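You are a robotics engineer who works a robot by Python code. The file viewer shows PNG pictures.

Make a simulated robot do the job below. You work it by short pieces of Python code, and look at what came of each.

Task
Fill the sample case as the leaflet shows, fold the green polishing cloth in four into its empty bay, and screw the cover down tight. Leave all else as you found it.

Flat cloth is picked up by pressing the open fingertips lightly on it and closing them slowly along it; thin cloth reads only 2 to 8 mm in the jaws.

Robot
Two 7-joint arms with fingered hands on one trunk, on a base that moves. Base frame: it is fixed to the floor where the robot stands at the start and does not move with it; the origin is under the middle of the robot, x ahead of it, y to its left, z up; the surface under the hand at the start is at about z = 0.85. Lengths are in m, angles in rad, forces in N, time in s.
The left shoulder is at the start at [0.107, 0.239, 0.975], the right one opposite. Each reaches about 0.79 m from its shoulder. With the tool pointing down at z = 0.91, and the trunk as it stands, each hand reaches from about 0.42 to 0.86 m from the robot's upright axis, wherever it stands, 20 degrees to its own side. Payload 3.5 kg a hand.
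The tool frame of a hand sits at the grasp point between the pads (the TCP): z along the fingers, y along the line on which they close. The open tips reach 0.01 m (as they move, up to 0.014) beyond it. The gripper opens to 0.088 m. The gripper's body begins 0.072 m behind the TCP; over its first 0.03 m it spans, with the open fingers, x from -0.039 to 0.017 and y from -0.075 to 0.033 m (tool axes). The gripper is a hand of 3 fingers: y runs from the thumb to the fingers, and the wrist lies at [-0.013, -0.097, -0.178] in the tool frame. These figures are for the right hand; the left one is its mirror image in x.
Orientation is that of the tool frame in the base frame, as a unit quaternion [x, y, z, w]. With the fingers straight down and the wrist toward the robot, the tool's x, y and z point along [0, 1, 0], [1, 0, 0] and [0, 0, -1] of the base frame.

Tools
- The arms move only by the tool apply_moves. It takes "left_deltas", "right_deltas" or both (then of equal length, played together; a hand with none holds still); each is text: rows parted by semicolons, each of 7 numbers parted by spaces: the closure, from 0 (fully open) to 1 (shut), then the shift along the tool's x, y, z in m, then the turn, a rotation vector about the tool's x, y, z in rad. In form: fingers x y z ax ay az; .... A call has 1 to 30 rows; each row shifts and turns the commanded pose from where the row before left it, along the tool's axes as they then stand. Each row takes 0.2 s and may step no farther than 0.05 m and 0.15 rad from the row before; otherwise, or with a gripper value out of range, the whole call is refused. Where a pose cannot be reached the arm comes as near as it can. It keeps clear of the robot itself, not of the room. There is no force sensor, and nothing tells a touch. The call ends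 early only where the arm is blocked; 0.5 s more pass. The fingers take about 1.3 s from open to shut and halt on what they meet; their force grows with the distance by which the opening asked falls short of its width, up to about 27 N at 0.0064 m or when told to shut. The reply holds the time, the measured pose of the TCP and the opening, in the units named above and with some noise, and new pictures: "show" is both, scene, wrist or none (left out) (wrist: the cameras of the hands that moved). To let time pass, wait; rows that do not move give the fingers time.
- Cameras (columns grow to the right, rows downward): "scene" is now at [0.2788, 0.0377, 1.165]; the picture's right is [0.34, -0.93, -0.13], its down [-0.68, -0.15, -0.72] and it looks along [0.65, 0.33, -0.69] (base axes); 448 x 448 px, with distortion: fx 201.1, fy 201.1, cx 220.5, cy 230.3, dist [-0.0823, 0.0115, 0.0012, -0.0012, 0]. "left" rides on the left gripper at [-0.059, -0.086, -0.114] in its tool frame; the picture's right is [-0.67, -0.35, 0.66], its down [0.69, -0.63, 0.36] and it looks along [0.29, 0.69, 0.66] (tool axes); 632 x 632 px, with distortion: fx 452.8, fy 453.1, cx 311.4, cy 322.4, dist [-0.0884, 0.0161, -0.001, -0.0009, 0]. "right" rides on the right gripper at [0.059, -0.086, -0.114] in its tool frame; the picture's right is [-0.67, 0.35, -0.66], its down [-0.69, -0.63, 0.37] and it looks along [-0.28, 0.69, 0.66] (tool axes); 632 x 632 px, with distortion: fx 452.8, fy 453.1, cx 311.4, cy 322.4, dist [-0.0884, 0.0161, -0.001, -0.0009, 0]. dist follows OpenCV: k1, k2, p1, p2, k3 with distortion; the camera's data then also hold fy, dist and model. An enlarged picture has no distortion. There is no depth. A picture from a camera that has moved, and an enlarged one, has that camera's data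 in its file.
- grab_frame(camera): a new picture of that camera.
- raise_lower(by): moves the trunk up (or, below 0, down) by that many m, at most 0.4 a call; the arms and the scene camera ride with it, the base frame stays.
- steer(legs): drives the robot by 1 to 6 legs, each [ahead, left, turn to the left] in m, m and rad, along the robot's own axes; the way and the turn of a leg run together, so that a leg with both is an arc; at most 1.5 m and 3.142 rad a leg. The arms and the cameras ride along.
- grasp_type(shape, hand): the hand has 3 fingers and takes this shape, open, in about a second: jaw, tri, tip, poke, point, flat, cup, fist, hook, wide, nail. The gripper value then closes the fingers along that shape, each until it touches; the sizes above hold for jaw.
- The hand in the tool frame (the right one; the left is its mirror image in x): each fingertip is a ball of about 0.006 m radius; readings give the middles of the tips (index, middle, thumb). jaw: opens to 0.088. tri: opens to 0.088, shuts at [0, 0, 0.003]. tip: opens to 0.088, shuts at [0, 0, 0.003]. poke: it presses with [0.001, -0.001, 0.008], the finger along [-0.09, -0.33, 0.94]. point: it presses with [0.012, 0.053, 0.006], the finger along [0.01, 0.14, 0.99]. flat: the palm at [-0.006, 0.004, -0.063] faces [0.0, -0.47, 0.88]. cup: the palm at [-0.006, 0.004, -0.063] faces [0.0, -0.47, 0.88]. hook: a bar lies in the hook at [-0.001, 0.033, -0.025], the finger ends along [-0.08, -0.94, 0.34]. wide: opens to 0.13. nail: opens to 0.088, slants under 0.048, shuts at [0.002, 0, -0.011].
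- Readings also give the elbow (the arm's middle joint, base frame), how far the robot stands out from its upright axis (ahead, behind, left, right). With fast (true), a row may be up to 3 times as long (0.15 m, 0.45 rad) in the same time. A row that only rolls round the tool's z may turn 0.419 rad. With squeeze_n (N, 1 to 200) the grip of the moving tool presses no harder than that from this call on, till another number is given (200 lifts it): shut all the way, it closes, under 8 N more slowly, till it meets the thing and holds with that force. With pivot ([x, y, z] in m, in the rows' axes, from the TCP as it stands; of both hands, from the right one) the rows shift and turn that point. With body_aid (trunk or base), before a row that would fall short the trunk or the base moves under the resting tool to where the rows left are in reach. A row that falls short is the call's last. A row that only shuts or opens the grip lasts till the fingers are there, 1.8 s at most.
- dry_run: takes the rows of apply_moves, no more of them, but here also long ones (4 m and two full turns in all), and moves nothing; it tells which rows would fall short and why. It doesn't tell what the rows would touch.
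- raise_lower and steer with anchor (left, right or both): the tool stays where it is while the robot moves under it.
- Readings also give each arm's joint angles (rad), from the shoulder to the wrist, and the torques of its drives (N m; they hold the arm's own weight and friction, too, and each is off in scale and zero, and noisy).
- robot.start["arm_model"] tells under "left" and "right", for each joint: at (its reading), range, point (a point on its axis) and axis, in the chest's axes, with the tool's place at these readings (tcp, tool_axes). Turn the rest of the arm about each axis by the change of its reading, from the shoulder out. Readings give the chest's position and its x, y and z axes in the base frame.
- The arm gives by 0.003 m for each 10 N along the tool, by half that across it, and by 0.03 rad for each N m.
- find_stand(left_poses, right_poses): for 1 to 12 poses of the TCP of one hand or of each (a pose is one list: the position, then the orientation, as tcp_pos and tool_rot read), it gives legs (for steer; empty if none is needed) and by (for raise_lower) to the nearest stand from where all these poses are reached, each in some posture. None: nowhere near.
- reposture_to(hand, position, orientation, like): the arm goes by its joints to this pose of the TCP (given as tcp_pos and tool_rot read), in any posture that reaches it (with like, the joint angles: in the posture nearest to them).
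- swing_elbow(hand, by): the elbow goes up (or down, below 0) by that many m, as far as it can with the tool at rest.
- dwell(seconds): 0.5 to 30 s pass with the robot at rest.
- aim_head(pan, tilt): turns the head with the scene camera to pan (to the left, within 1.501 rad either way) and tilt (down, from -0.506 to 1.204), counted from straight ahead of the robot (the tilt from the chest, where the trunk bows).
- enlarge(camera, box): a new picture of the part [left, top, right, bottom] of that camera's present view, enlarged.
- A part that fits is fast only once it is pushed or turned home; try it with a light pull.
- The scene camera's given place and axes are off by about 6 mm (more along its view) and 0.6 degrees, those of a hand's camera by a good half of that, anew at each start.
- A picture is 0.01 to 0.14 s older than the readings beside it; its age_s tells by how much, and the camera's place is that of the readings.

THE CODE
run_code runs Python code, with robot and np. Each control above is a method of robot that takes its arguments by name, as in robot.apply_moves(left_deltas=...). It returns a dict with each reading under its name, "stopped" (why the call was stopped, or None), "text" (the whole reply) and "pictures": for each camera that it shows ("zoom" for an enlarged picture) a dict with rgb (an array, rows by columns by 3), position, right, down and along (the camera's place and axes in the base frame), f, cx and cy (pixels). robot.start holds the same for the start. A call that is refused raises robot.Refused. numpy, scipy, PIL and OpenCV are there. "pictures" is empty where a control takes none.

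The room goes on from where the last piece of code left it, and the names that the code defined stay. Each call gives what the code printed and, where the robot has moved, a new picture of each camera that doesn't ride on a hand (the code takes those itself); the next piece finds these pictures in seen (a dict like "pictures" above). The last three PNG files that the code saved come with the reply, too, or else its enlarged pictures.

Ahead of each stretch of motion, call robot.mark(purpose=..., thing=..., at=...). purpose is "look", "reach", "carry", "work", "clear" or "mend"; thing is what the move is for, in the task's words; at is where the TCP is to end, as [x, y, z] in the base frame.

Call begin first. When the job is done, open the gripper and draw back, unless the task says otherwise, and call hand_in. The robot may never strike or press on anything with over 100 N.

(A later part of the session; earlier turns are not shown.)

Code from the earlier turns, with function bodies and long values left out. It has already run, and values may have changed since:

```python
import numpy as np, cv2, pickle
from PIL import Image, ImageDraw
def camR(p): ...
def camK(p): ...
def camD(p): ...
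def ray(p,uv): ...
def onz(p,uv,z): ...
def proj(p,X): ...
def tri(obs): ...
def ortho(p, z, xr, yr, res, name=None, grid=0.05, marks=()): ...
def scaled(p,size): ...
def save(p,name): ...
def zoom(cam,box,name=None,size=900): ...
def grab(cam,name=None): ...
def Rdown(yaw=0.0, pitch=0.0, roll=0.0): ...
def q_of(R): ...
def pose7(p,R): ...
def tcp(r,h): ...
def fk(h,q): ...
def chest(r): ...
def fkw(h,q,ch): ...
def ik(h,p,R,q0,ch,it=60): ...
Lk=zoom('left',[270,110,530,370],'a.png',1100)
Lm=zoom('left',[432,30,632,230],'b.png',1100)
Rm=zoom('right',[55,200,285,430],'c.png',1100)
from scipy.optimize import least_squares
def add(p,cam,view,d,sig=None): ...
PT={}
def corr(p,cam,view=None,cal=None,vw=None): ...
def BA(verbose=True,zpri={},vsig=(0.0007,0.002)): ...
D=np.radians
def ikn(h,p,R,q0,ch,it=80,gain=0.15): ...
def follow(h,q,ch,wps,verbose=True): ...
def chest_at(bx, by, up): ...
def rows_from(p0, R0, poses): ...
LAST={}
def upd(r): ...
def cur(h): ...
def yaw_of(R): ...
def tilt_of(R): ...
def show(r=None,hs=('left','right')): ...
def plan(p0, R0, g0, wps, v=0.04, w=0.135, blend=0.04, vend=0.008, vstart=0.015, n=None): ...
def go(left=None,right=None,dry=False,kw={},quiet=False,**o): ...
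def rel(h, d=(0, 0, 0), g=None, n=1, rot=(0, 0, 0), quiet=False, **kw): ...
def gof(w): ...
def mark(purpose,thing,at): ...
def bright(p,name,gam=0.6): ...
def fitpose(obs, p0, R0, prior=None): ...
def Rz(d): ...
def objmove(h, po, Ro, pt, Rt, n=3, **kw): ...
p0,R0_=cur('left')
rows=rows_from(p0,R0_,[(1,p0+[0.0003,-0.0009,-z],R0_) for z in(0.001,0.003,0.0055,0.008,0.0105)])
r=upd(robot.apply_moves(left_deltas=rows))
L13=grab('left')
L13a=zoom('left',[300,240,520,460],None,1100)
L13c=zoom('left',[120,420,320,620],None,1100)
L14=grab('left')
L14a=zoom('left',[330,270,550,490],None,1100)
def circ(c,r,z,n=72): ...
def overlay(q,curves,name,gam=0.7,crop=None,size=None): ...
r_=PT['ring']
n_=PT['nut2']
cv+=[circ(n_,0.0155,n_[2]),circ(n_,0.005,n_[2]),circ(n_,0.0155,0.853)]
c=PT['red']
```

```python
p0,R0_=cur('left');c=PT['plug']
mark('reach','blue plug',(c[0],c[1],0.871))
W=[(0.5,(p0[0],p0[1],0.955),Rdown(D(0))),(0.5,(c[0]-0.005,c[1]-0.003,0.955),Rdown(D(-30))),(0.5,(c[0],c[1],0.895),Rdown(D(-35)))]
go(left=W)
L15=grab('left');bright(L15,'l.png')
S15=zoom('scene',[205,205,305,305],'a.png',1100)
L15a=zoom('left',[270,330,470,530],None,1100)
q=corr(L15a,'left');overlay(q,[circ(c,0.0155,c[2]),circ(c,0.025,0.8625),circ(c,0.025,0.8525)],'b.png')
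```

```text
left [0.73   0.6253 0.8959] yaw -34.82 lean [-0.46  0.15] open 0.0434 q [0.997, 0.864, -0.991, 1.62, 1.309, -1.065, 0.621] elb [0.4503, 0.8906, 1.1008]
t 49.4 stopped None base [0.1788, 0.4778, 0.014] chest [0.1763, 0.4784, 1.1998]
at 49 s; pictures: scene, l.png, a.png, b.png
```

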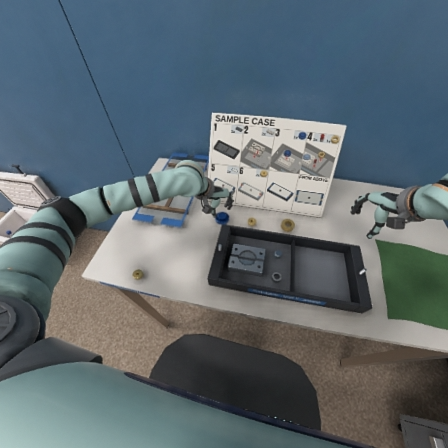

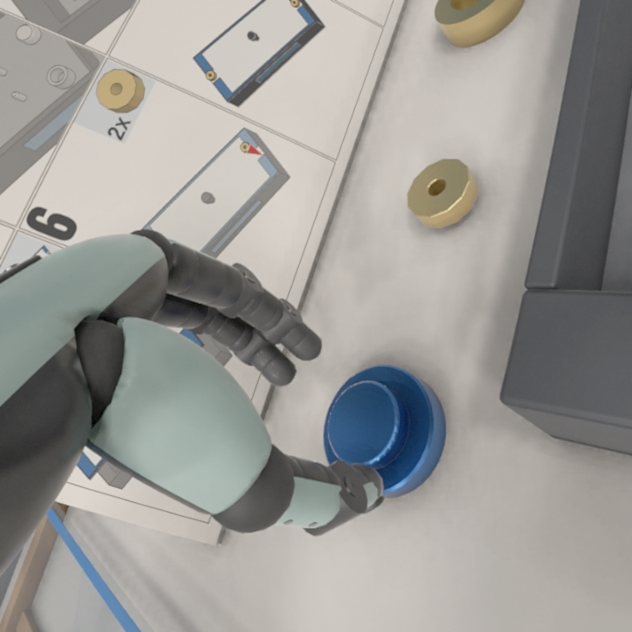

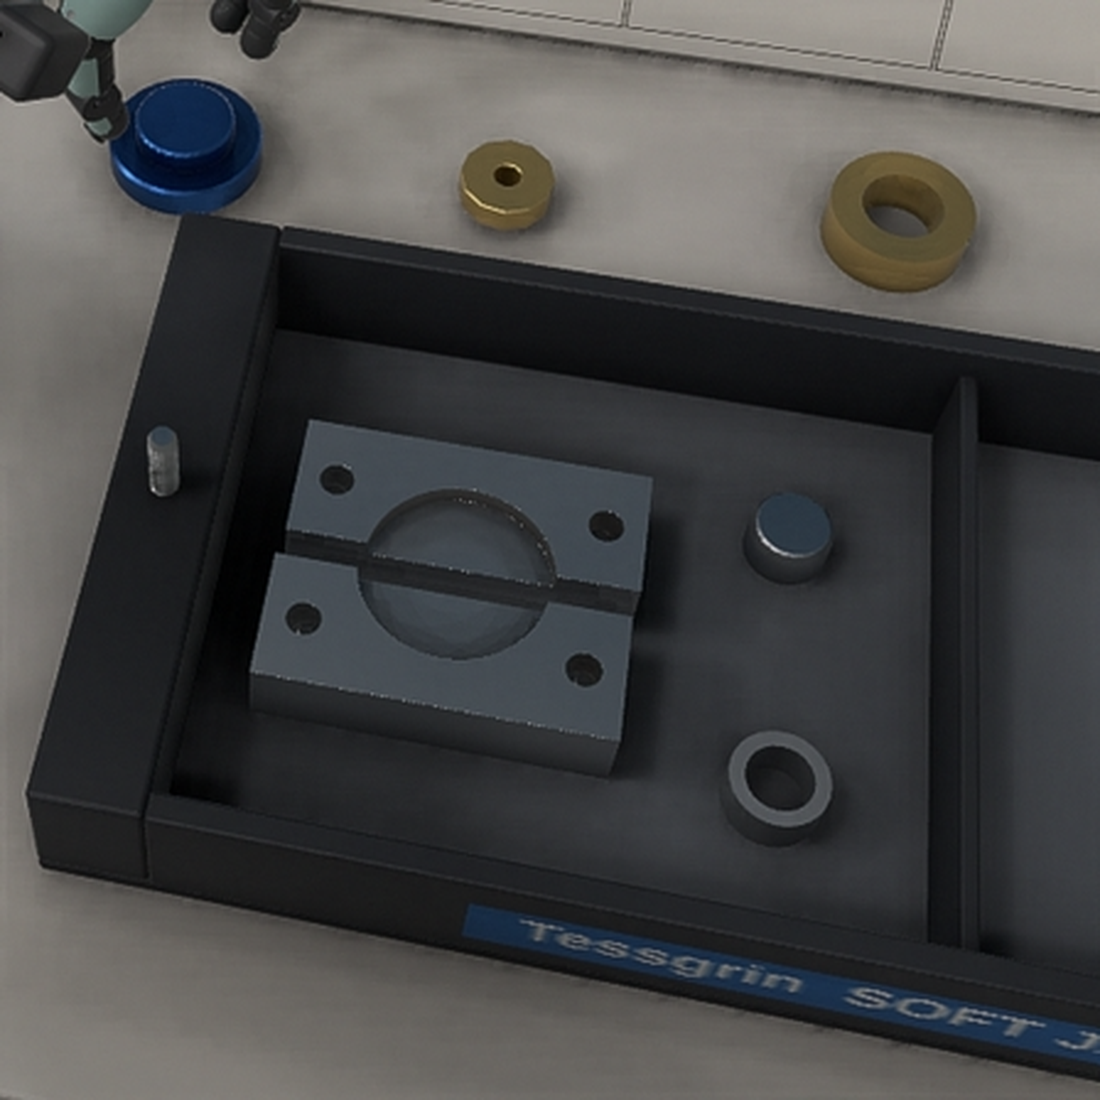

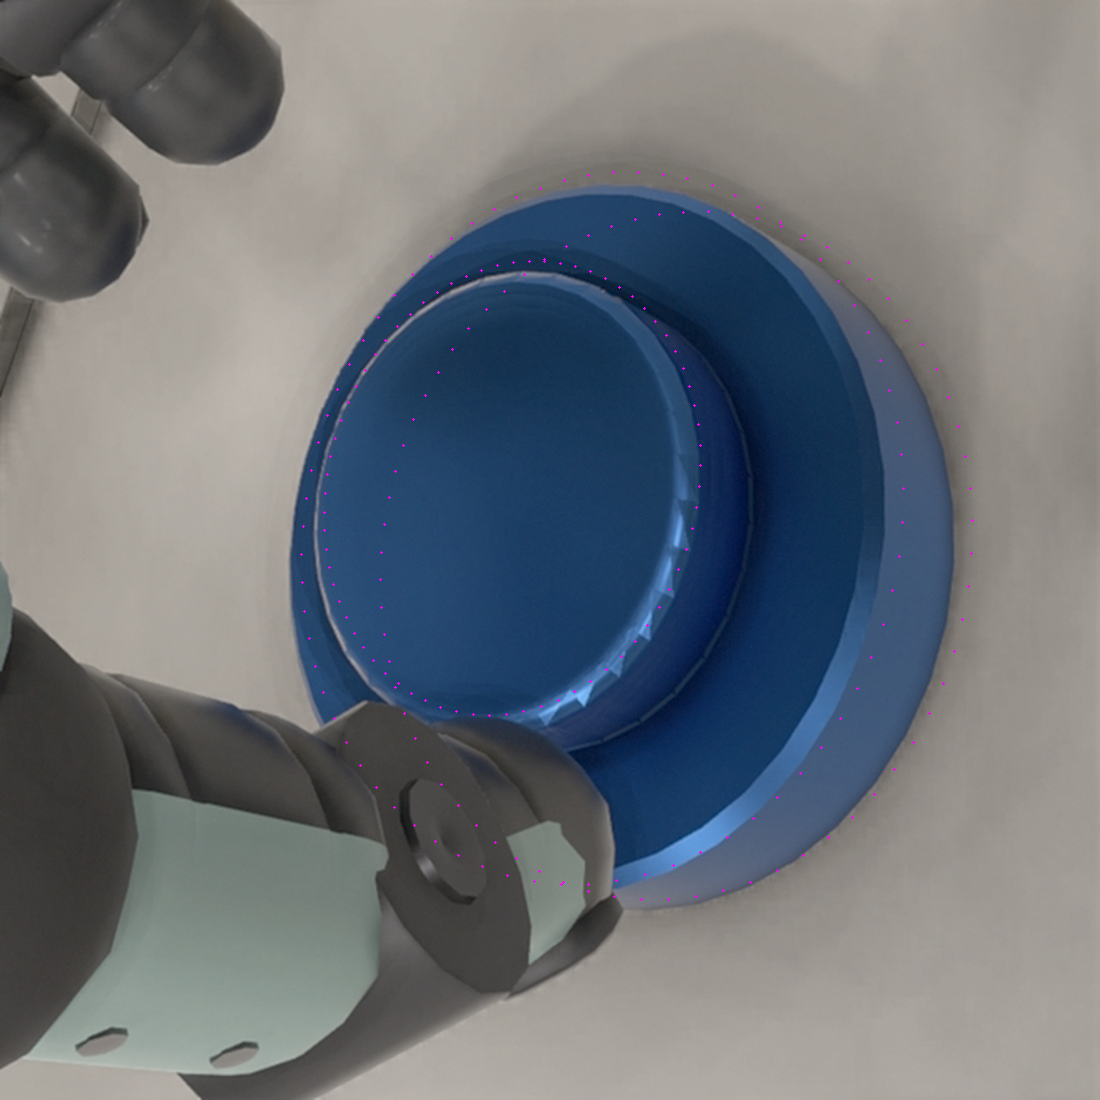

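```python
q=corr(L15a,'left')
pts=np.array([(316,500),(345,390),(420,305),(530,271),(620,298),(680,370),(698,470),(680,590),(620,682),(540,728),(400,705),(335,620)])
X=onz(q,pts,0.871)
def fitcirc(X):
    A_=np.c_[2*X[:,0],2*X[:,1],np.ones(len(X))];s=np.linalg.lstsq(A_,(X[:,:2]**2).sum(1),rcond=None)[0]
    r=np.sqrt(s[2]+s[0]**2+s[1]**2);return s[:2],r,np.std(np.linalg.norm(X[:,:2]-s[:2],axis=1))
cc,rr,sd=fitcirc(X);print(cc,rr,sd,LAST['left_fingertips'])
for z in(0.861,0.862,0.863):
    print(z,fitcirc(onz(q,np.array([(291,570),(318,420),(400,290),(500,215),(620,185),(740,222),(830,315),(883,470),(868,630),(800,770),(700,858)]),z)))
p0,R0_=cur('left')
tg=np.array([cc[0],cc[1],0.8703])-R0_@[0.0008,-0.0003,0]
rel('left',d=tg-p0,g=0.55,n=3)
r=rel('left',g=1.0,squeeze_n=6);print(r['left_fingertips'])
L16=grab('left');bright(L16,'a.png')
```

```text
[0.7308 0.6252] 0.01602421366420585 0.00024265318144632445 [[-0.0054, 0.0288, 0.003], [0.0095, 0.0281, 0.0025], [0.0004, -0.0293, 0.0023]]
0.861 (array([0.7321, 0.6256]), np.float64(0.025173529704070913), np.float64(0.00010752045456553201))
0.862 (array([0.7314, 0.6256]), np.float64(0.025000867129651955), np.float64(0.0001067829831539477))
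0.863 (array([0.7307, 0.6256]), np.float64(0.02482820455527882), np.float64(0.00010604551174236546))
left [0.7318 0.624  0.8697] yaw -34.82 lean [-0.46  0.15] open 0.0398 q [0.963, 0.826, -1.002, 1.562, 1.264, -1.012, 0.581] elb [0.4499, 0.8841, 1.0857]
t 50.4 stopped None base [0.1788, 0.4778, 0.012] chest [0.1761, 0.4781, 1.1998]
left [0.7309 0.6253 0.8705] yaw -34.82 lean [-0.46  0.15] open 0.0352 q [0.963, 0.827, -1.002, 1.564, 1.265, -1.014, 0.581] elb [0.4514, 0.8874, 1.0857]
t 51.1 stopped None base [0.1788, 0.4778, 0.014] chest [0.1761, 0.4771, 1.1989]
[[-0.0051, 0.0257, 0.0032], [0.0091, 0.025, 0.0031], [-0.0002, -0.0222, 0.0029]]
at 51 s; pictures: scene, a.png
```

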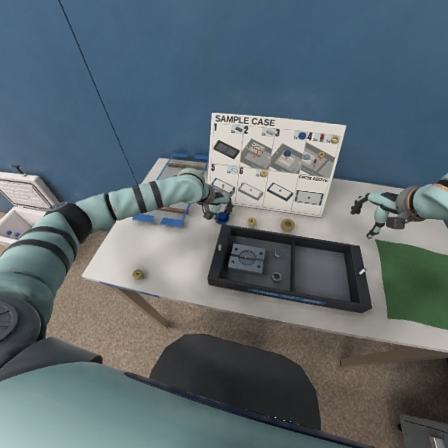

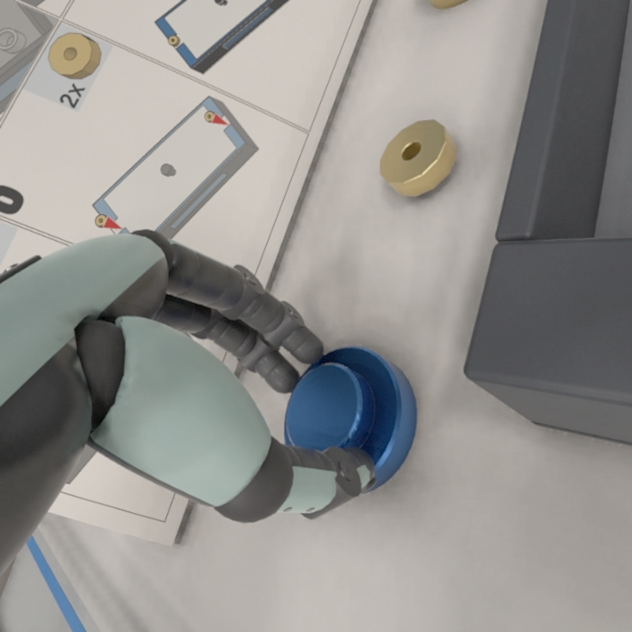

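```python
r=rel('left',d=(0,0,0.001),n=2);print(r['left_fingertips'],r['left_joint torques'])
L16a=zoom('left',[250,300,450,500],None,1000);bright(L16a,'a.png')
p=zoom('scene',[198,192,248,242],'b.png',800)
```

```text
left [0.7309 0.6255 0.8705] yaw -34.82 lean [-0.41  0.04] open 0.0345 q [0.963, 0.827, -1.002, 1.564, 1.264, -1.012, 0.581] elb [0.4495, 0.8827, 1.0862]
t 51.7 stopped None base [0.1788, 0.4778, 0.014] chest [0.1761, 0.4773, 1.1989]
[[-0.0049, 0.0229, 0.0026], [0.0101, 0.0241, 0.0032], [-0.0002, -0.0219, 0.0017]] [10.67, 4.44, 4.34, 1.63, -0.07, 0.24, 0.01]
at 52 s; pictures: scene, a.png, b.png
```

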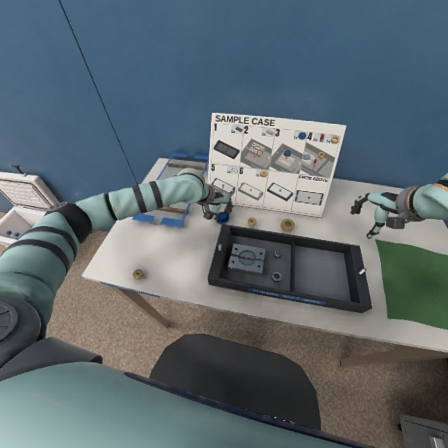

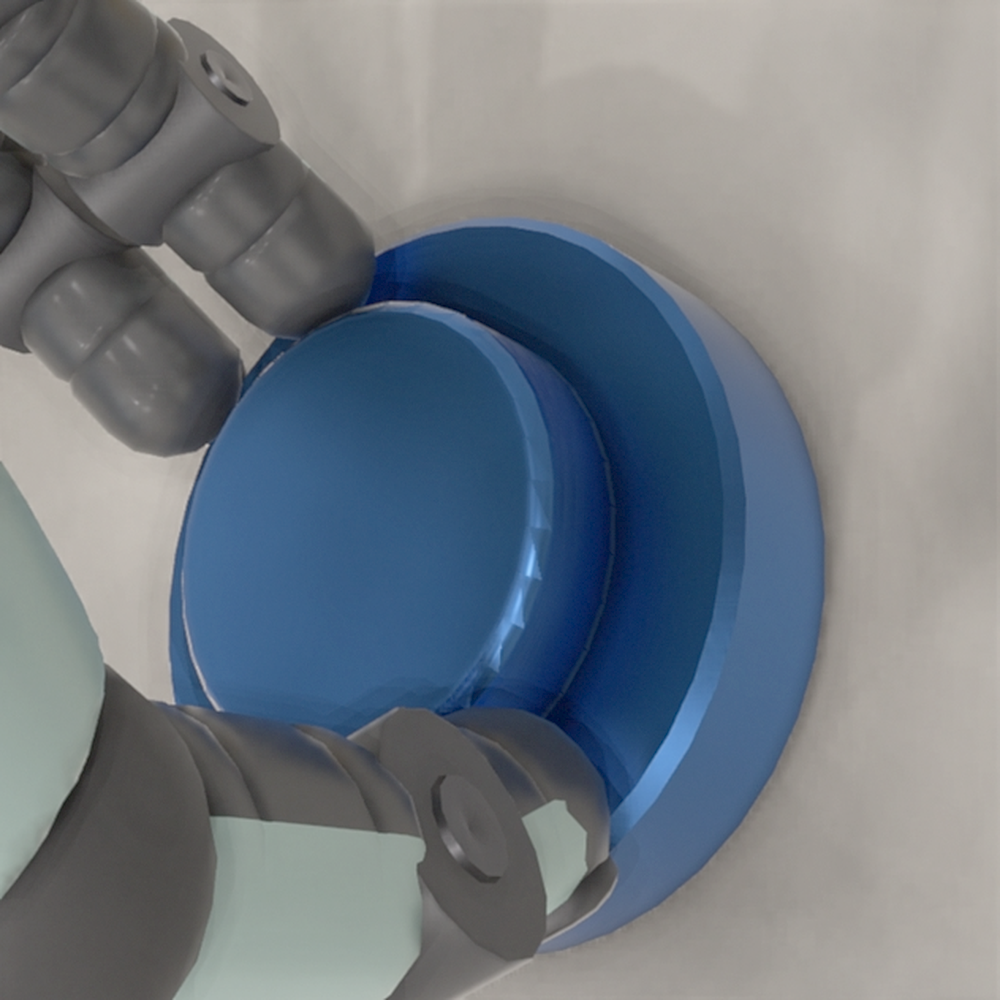

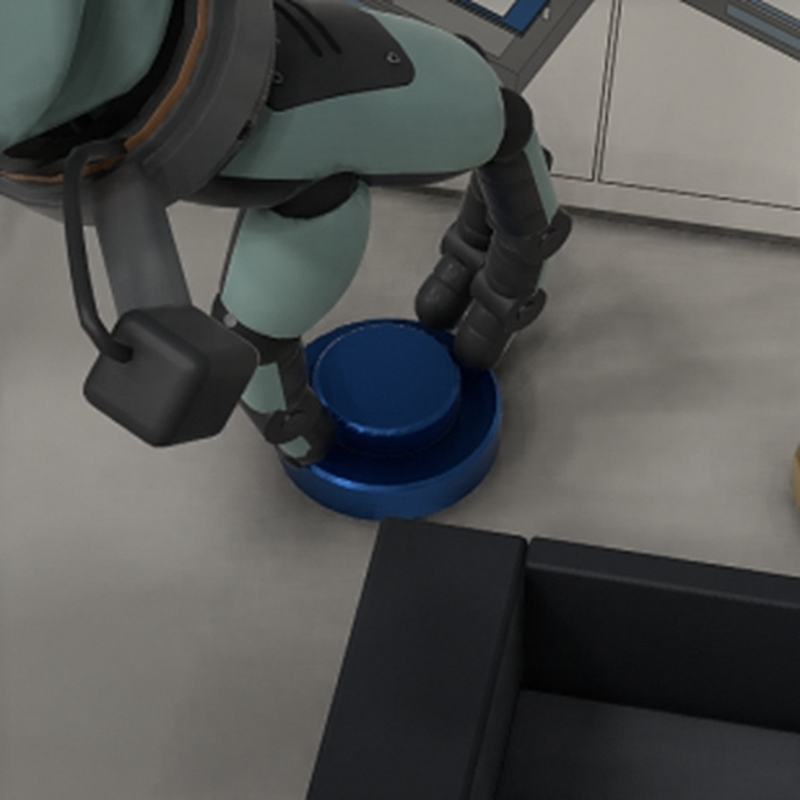

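```python
r=rel('left',d=(0,0,0.001),n=3);print(r['left_fingertips'],r['left_joint torques'])
L16a=zoom('left',[250,300,450,500],None,1000);bright(L16a,'a.png')
```

```text
left [0.7305 0.6252 0.8706] yaw -34.82 lean [-0.31  0.1 ] open 0.0345 q [0.963, 0.827, -1.002, 1.567, 1.262, -1.014, 0.585] elb [0.4495, 0.8827, 1.0862]
t 52.4 stopped None base [0.1788, 0.4778, 0.012] chest [0.1762, 0.4774, 1.1989]
[[-0.0049, 0.0229, 0.0026], [0.0101, 0.0241, 0.0032], [-0.0002, -0.0219, 0.0017]] [12.04, 4.37, 4.64, 2.08, 0.16, 0.21, 0.07]
at 52 s; pictures: scene, a.png
```

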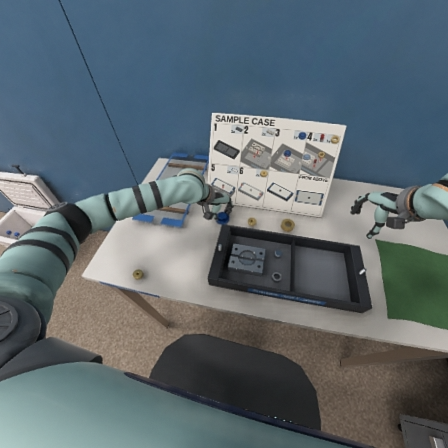

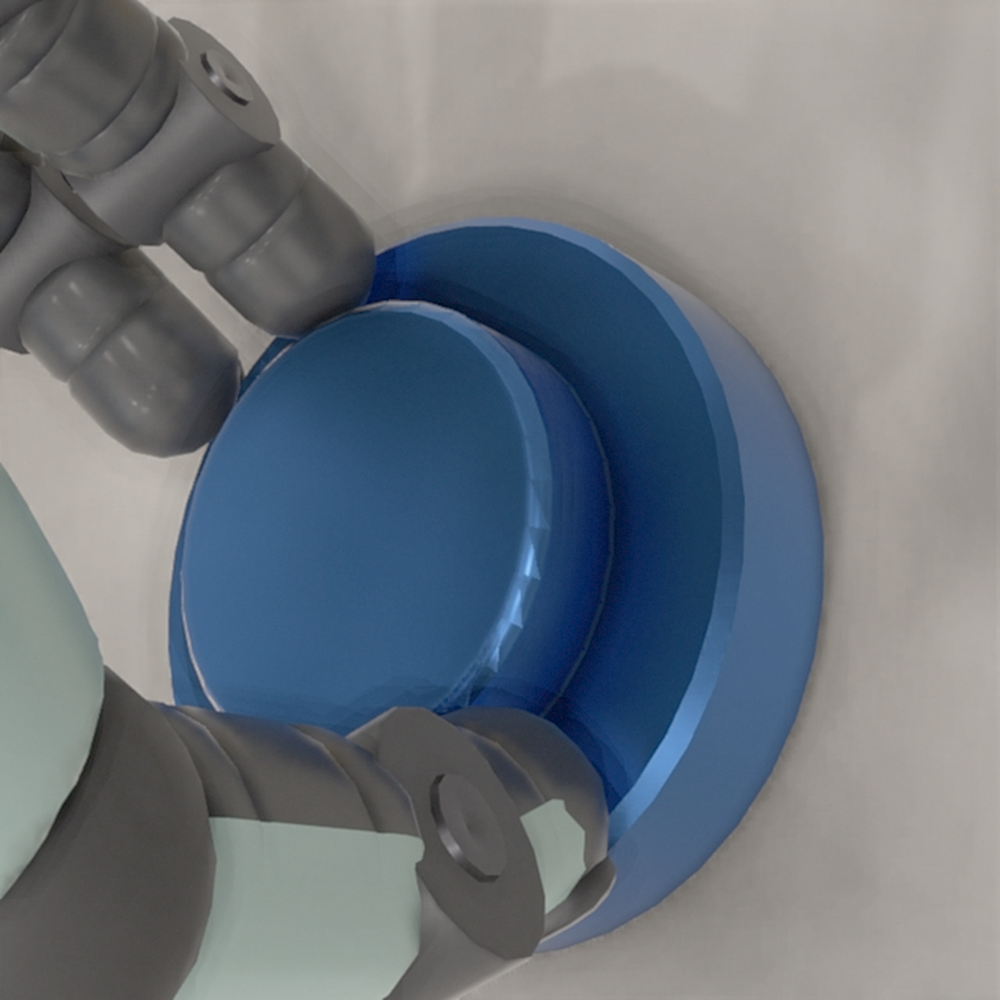

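```python
r=rel('left',d=(0,0,0.0015),n=3);print(r['left_fingertips'],r['left_joint torques'])
L16a=zoom('left',[250,300,450,500],None,1000);bright(L16a,'a.png')
```

```text
left [0.732  0.6245 0.8712] yaw -34.72 lean [-0.41  0.04] open 0.0331 q [0.963, 0.829, -1.002, 1.571, 1.264, -1.016, 0.588] elb [0.4495, 0.8827, 1.0862]
t 53.2 stopped None base [0.1788, 0.4778, 0.012] chest [0.1763, 0.4775, 1.199]
[[-0.0046, 0.024, 0.0029], [0.0098, 0.0251, 0.0028], [-0.0005, -0.0203, 0.0018]] [12.85, 4.12, 5.34, 2.04, -0.07, 0.31, 0.07]
at 53 s; pictures: scene, a.png
```

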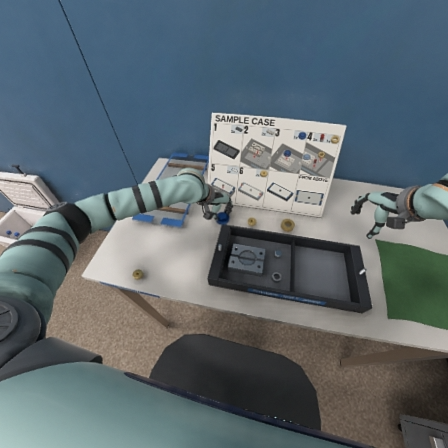

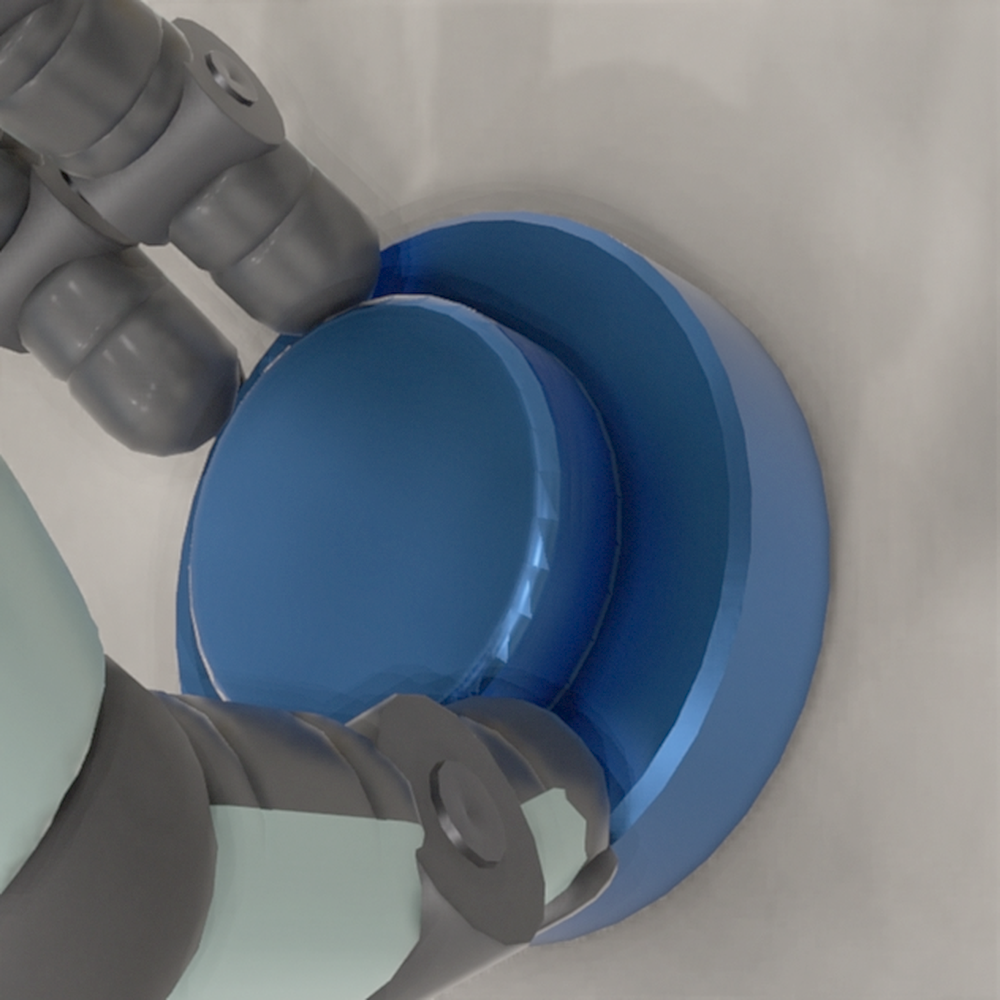

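```python
r=rel('left',d=(0,0,0.0012),n=4);print(r['left_fingertips'],r['left_joint torques'])
L16a=zoom('left',[250,300,450,500],None,1000);bright(L16a,'a.png')
```

```text
left [0.7314 0.6215 0.8726] yaw -34.72 lean [-0.41  0.04] open 0.0308 q [0.969, 0.827, -1.002, 1.571, 1.265, -1.021, 0.592] elb [0.4486, 0.8835, 1.088]
t 54.4 stopped None base [0.1788, 0.4778, 0.012] chest [0.1763, 0.4774, 1.1991]
[[-0.0048, 0.0234, 0.0037], [0.0088, 0.0219, 0.0028], [-0.0004, -0.0199, 0.0022]] [12.73, 4.38, 5.46, 1.74, -0.04, 0.3, 0.01]
at 54 s; pictures: scene, a.png
```

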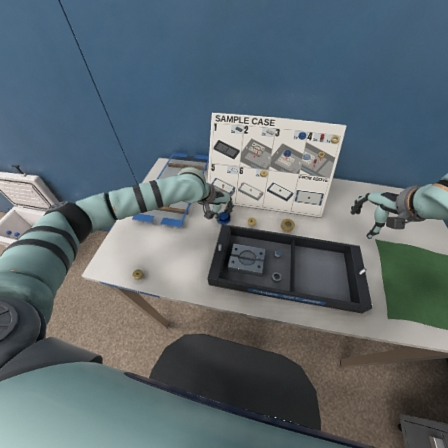

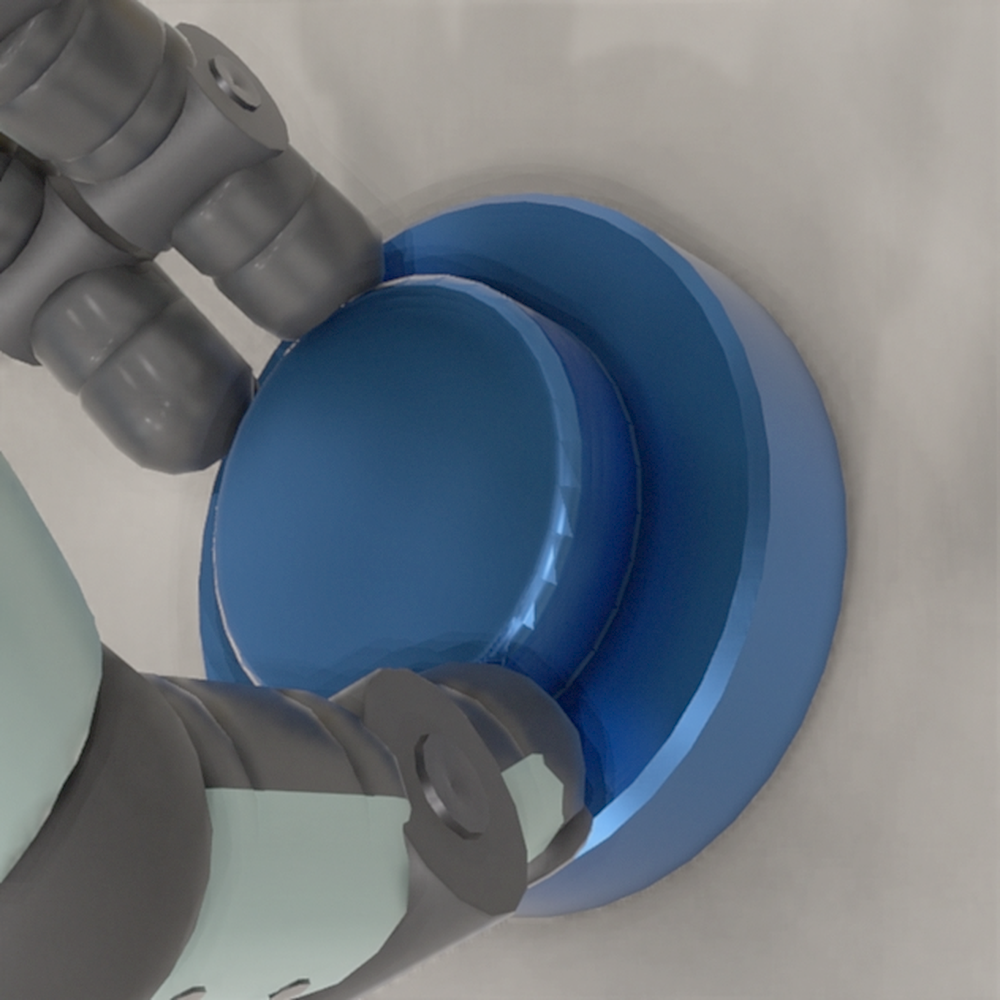

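```python
C4=(PT['pFL']+PT['pFR']+PT['pNL']+PT['pNR'])/4
mark('carry','blue plug',(C4[0],C4[1],0.897))
r=rel('left',d=(0,0,0.02),n=4);print(r['left_fingertips'],r['left_joint torques'])
L16a=zoom('left',[250,300,450,500],None,1000);bright(L16a,'a.png')
```

```text
left [0.7318 0.6221 0.8919] yaw -34.72 lean [-0.41  0.04] open 0.004 q [0.993, 0.852, -0.993, 1.604, 1.3, -1.059, 0.616] elb [0.4532, 0.8892, 1.0995]
t 55.8 stopped None base [0.1788, 0.4778, 0.012] chest [0.1764, 0.4775, 1.1991]
[[-0.0057, 0.0099, 0.0038], [0.009, 0.0107, 0.005], [0.0004, -0.0083, 0.003]] [12.98, 4.11, 5.63, 1.83, 0.05, 0.25, 0.05]
at 56 s; pictures: scene, a.png
```

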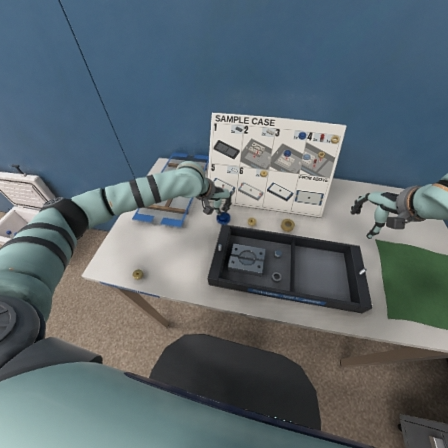

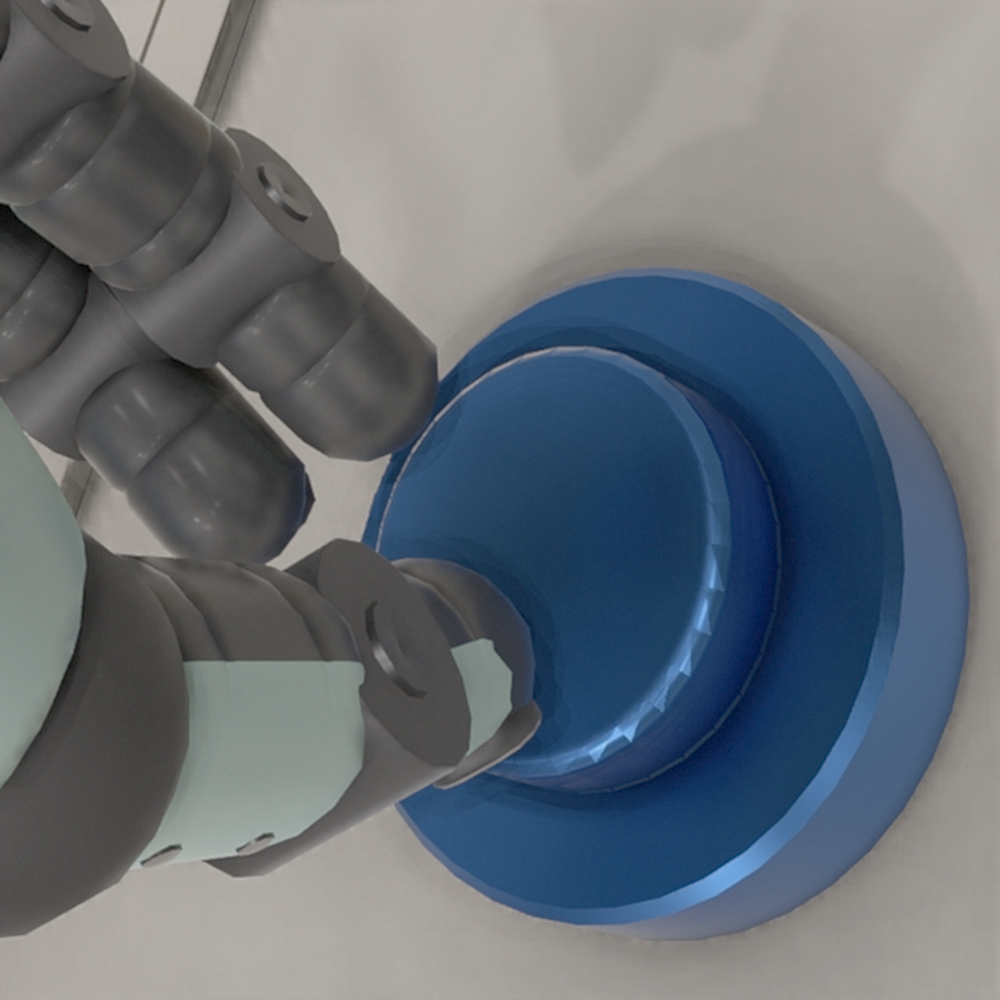

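```python
q=corr(L16a,'left')
E={'bt':[(381,535),(400,465),(470,385),(570,346),(640,365),(700,430),(729,530),(715,640),(670,715),(600,765),(540,777)],
   'bb':[(742,435),(772,500),(780,560),(765,650),(720,735),(660,777),(590,793)],
   'ft':[(365,535),(440,380),(540,300),(660,268),(770,298),(850,380),(893,480),(902,580),(880,710),(815,815),(720,898),(600,925),(490,893),(410,822)],
   'fb':[(935,460),(960,530),(969,600),(950,715),(885,830),(790,910),(680,940)]}
# common axis; flange bottom on the table
def res(x):
    cx,cy,rb,rf,zbt,zbb,zft=x;o=[]
    for k,r,z in(('bt',rb,zbt),('bb',rb,zbb),('ft',rf,zft),('fb',rf,0.853)):
        X=onz(q,np.array(E[k]),z);o.append(np.linalg.norm(X[:,:2]-[cx,cy],axis=1)-r)
    return np.concatenate(o)*1000
s=least_squares(res,[0.732,0.622,0.016,0.025,0.871,0.863,0.862],x_scale=1e-3);print(s.x,np.std(s.fun))
p=zoom('scene',[198,192,248,242],'b.png',800)
print(LAST['left_fingertips'])
```

```text
[0.7319 0.6194 0.016  0.0247 0.8707 0.8639 0.8626] 0.21548681986588178
[[-0.0057, 0.0099, 0.0038], [0.009, 0.0107, 0.005], [0.0004, -0.0083, 0.003]]
at 56 s; pictures: b.png
```

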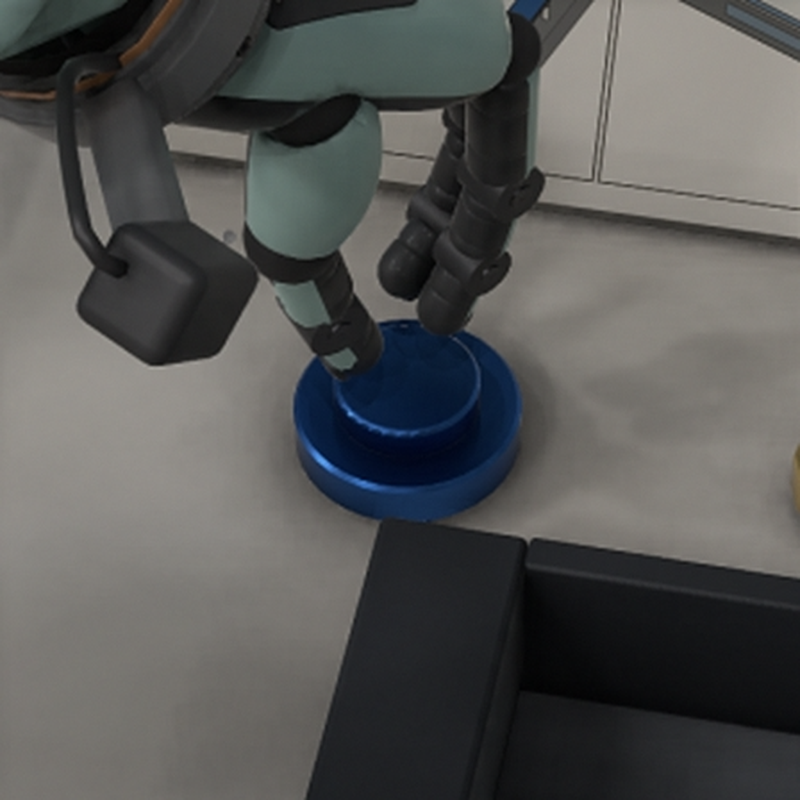

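```python
cc=np.array([0.7322,0.6194])
p0,R0_=cur('left')
tg=np.array([cc[0],cc[1],0.8625])-R0_@[0.001,-0.0003,0]
mark('mend','blue plug',tg)
rel('left',g=0.27,quiet=True)
rel('left',d=tg-p0,n=4)
L17a=zoom('left',[230,280,470,520],None,1000);bright(L17a,'b.png')
r=rel('left',g=1.0,squeeze_n=6);print(r['left_fingertips'])
L17=zoom('left',[230,280,470,520],None,1000);bright(L17,'a.png')
```

```text
left [0.7313 0.6208 0.8649] yaw -34.72 lean [-0.41  0.04] open 0.0642 q [0.956, 0.813, -1.005, 1.555, 1.246, -1.007, 0.585] elb [0.4527, 0.8818, 1.0846]
t 58.2 stopped None base [0.1788, 0.4778, 0.012] chest [0.1764, 0.4775, 1.1991]
left [0.7314 0.6208 0.865 ] yaw -34.72 lean [-0.41  0.04] open 0.0426 q [0.956, 0.813, -1.005, 1.555, 1.246, -1.007, 0.585] elb [0.4527, 0.8818, 1.0846]
t 59.9 stopped None base [0.1788, 0.4778, 0.012] chest [0.1765, 0.4774, 1.1991]
[[-0.0049, 0.0283, 0.0026], [0.0087, 0.0276, 0.0033], [0.0001, -0.0281, 0.0019]]
at 60 s; pictures: scene, b.png, a.png
```

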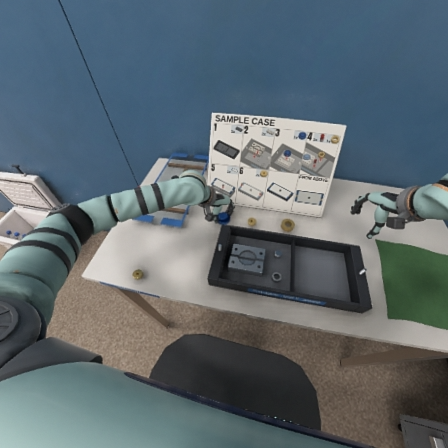

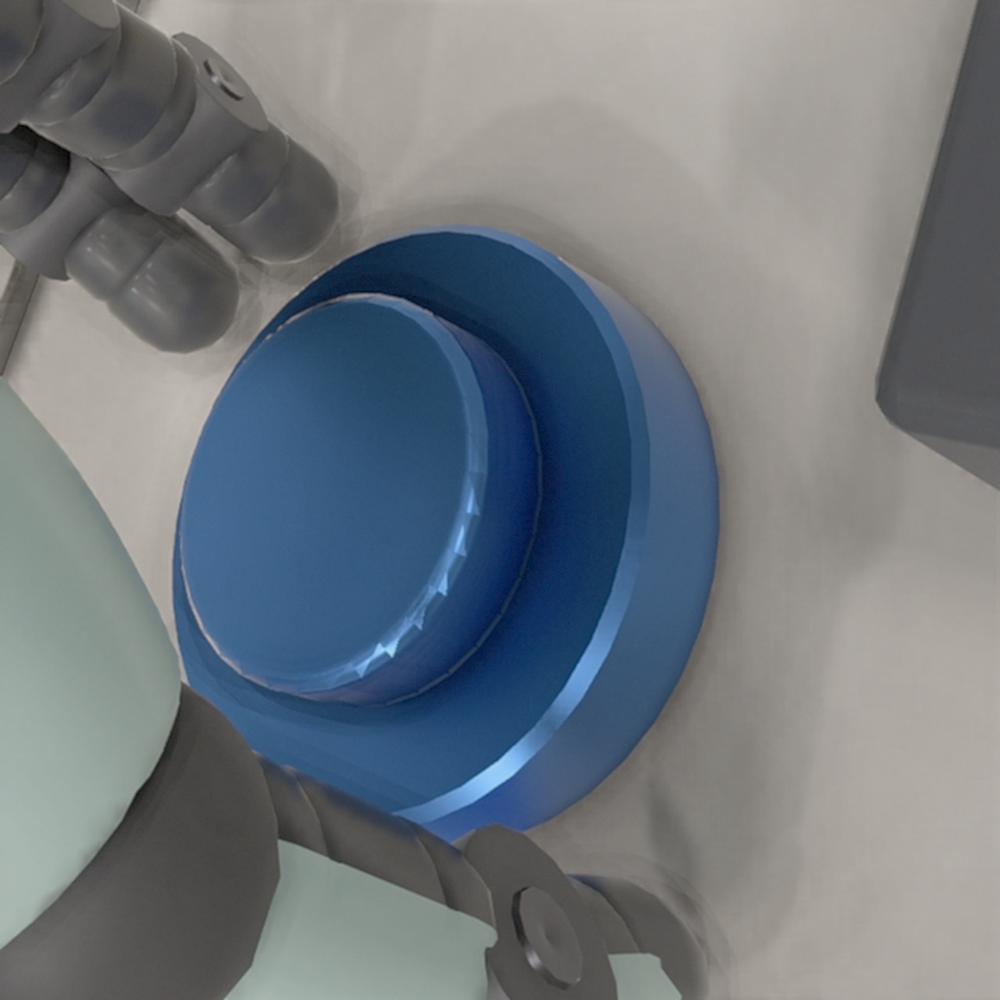

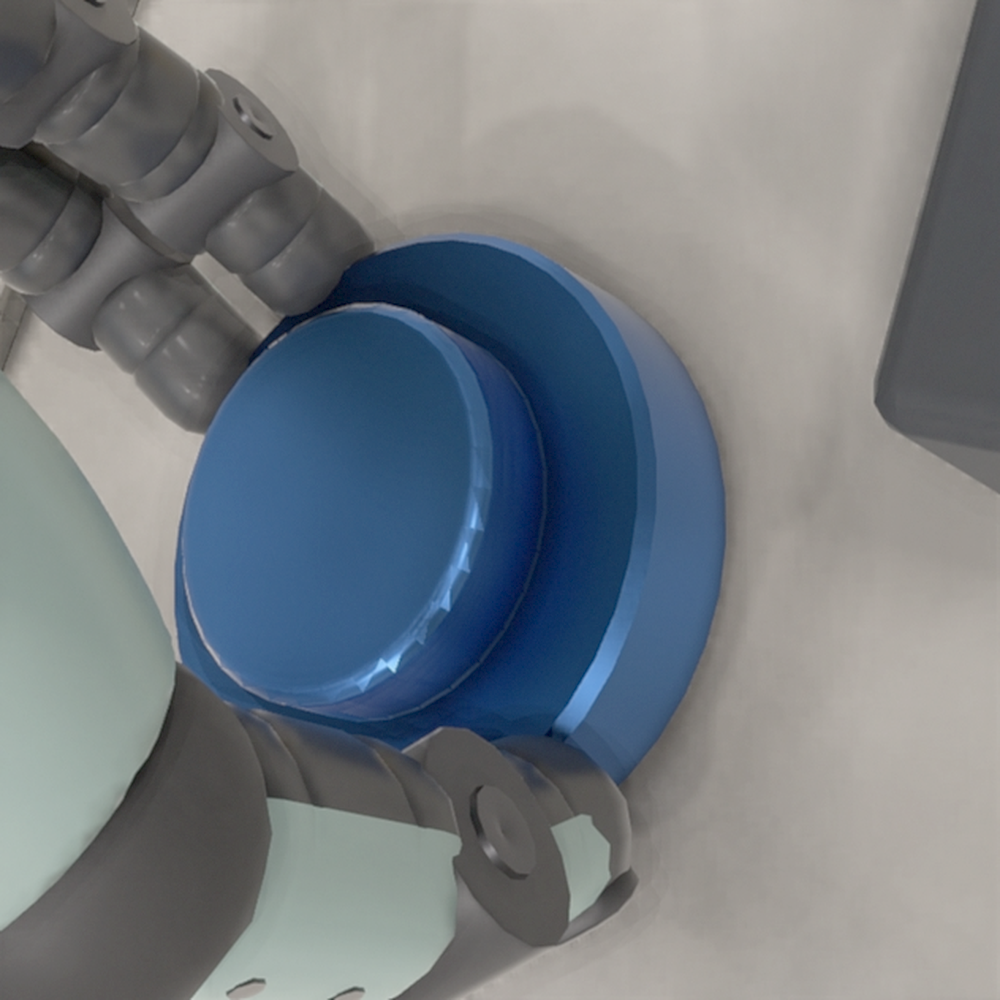

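```python
def fitcyl(q,rings,p0,tilt=False):
    # rings: (radius, dz, pixel points); returns origin and axis
    def res(x):
        n=np.array([x[3],x[4],1.0]) if tilt else np.array([0,0,1.]);n/=np.linalg.norm(n);o=[]
        for r,dz,pts in rings:
            c=x[:3]+n*dz;d=np.atleast_2d(ray(q,np.array(pts,float)));t=((c-q['position'])@n)/(d@n)
            X=q['position']+d*t[:,None];o.append(np.linalg.norm(X-c,axis=1)-r)
        if tilt:o.append(x[3:5]*0.002)
        return np.concatenate(o)*1000
    s=least_squares(res,np.r_[p0,0,0] if tilt else np.array(p0,float),x_scale=1e-3)
    print('cyl fit',s.x,'rms mm %.2f'%np.std(s.fun));return s.x
q=corr(L17,'left')
x=fitcyl(q,[(0.016,0.019,[(185,540),(215,410),(290,325),(370,303),(450,340),(490,450),(480,570),(430,655),(330,706),(230,675)]),(0.016,0.012,[(530,400),(547,490),(530,590),(470,680),(380,719)]),(0.025,0.011,[(460,234),(560,265),(630,360),(656,480),(640,610),(590,715)]),(0.025,0.001,[(700,400),(725,520),(705,650),(650,755)])],(0.732,0.62,0.852))
p0,R0_=cur('left');print('plug bottom in tool',R0_.T@(x[:3]-p0))
```

```text
cyl fit [0.7309 0.6203 0.8514] rms mm 0.33
plug bottom in tool [-0.0007 -0.      0.0136]
at 60 s; pictures: none, as the robot has not moved
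```

```python
rel('left',g=0.37,quiet=True)
rel('left',d=(0,0,-0.0035),n=1)
r=rel('left',g=1.0,squeeze_n=6);print(r['left_fingertips'])
mark('carry','blue plug',(C4[0],C4[1],0.893))
r=rel('left',d=(0,0,0.02),n=3);print(r['left_fingertips'])
L18=zoom('left',[230,280,470,520],None,1000);bright(L18,'a.png')
```

```text
left [0.7323 0.621  0.8604] yaw -34.72 lean [-0.41  0.04] open 0.0547 q [0.953, 0.808, -1.007, 1.548, 1.241, -1.0, 0.579] elb [0.4484, 0.8815, 1.0788]
t 61.8 stopped None base [0.1788, 0.4778, 0.012] chest [0.1764, 0.4775, 1.1991]
left [0.732  0.6211 0.8606] yaw -34.72 lean [-0.41  0.04] open 0.0445 q [0.953, 0.808, -1.007, 1.548, 1.241, -1.0, 0.581] elb [0.4484, 0.8815, 1.0788]
t 62.9 stopped None base [0.1788, 0.4778, 0.014] chest [0.1762, 0.4775, 1.1991]
[[-0.0046, 0.028, 0.0026], [0.0087, 0.0263, 0.003], [0.0001, -0.0292, 0.0034]]
left [0.733  0.6211 0.88  ] yaw -34.72 lean [-0.41  0.04] open 0.0425 q [0.979, 0.833, -0.997, 1.583, 1.278, -1.04, 0.604] elb [0.4519, 0.8829, 1.0904]
t 64.0 stopped None base [0.1788, 0.4778, 0.012] chest [0.1765, 0.4774, 1.1991]
[[-0.0045, 0.0273, 0.0036], [0.0091, 0.0259, 0.0029], [0.0001, -0.0292, 0.0034]]
at 64 s; pictures: scene, a.png
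```

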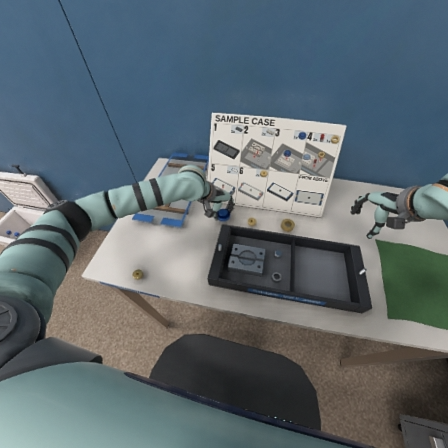

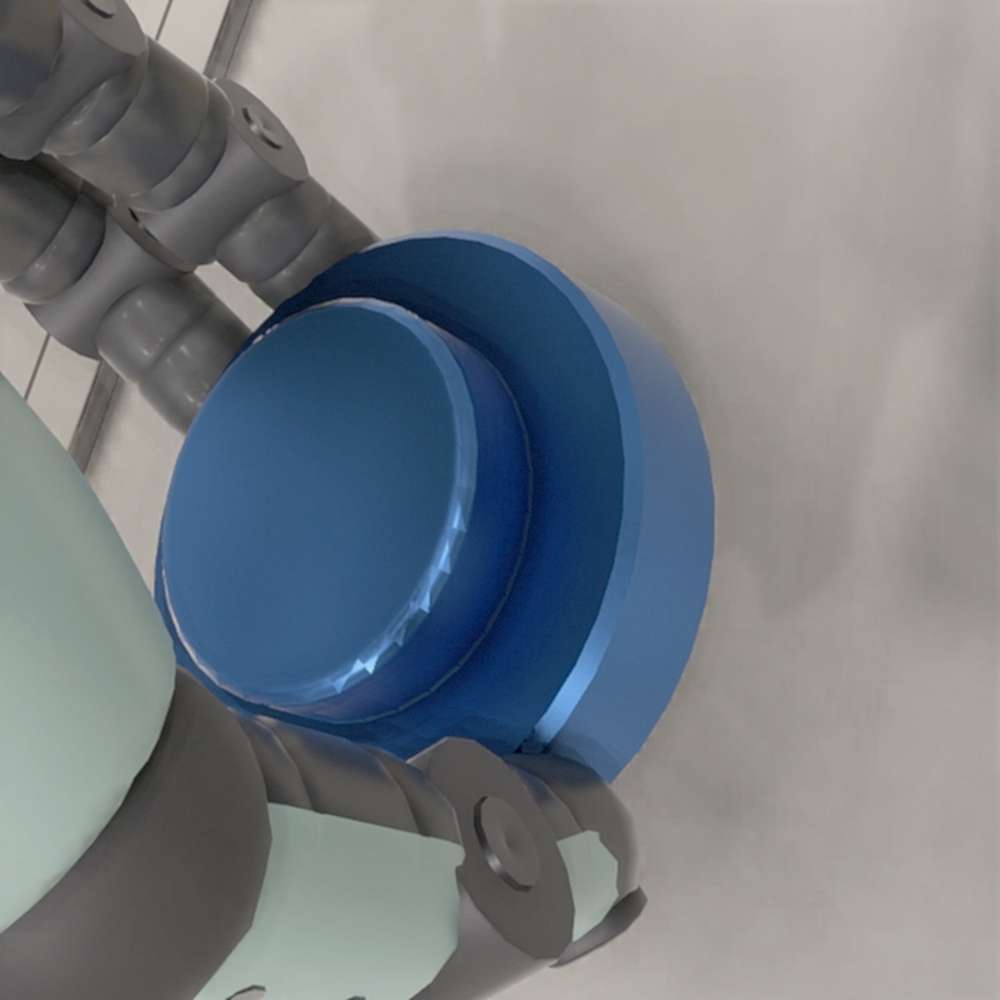

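```python
p0,R0_=cur('left')
go(left=[(1,(p0[0],p0[1],0.95),Rdown(D(-35))),(1,(C4[0]+0.01,C4[1],0.955),Rdown(D(-30))),(1,(C4[0],C4[1],0.902),Rdown(D(-30)))],v=0.035,blend=0.03)
L19=grab('left');bright(L19,'l.png')
L19a=zoom('left',[200,220,530,550],None,1200);bright(L19a,'a.png')
S19=zoom('scene',[215,225,285,295],None,1000);bright(S19,'b.png')
```

```text
left [0.5828 0.509  0.9036] yaw -30.41 lean [-0.26 -0.01] open 0.0425 q [0.998, 0.719, -1.166, 2.136, 1.014, -1.55, 1.501] elb [0.4602, 0.8554, 1.0704]
t 66.6 stopped None base [0.1788, 0.4778, 0.012] chest [0.1761, 0.4771, 1.1991]
at 67 s; pictures: scene, l.png, a.png, b.png
```

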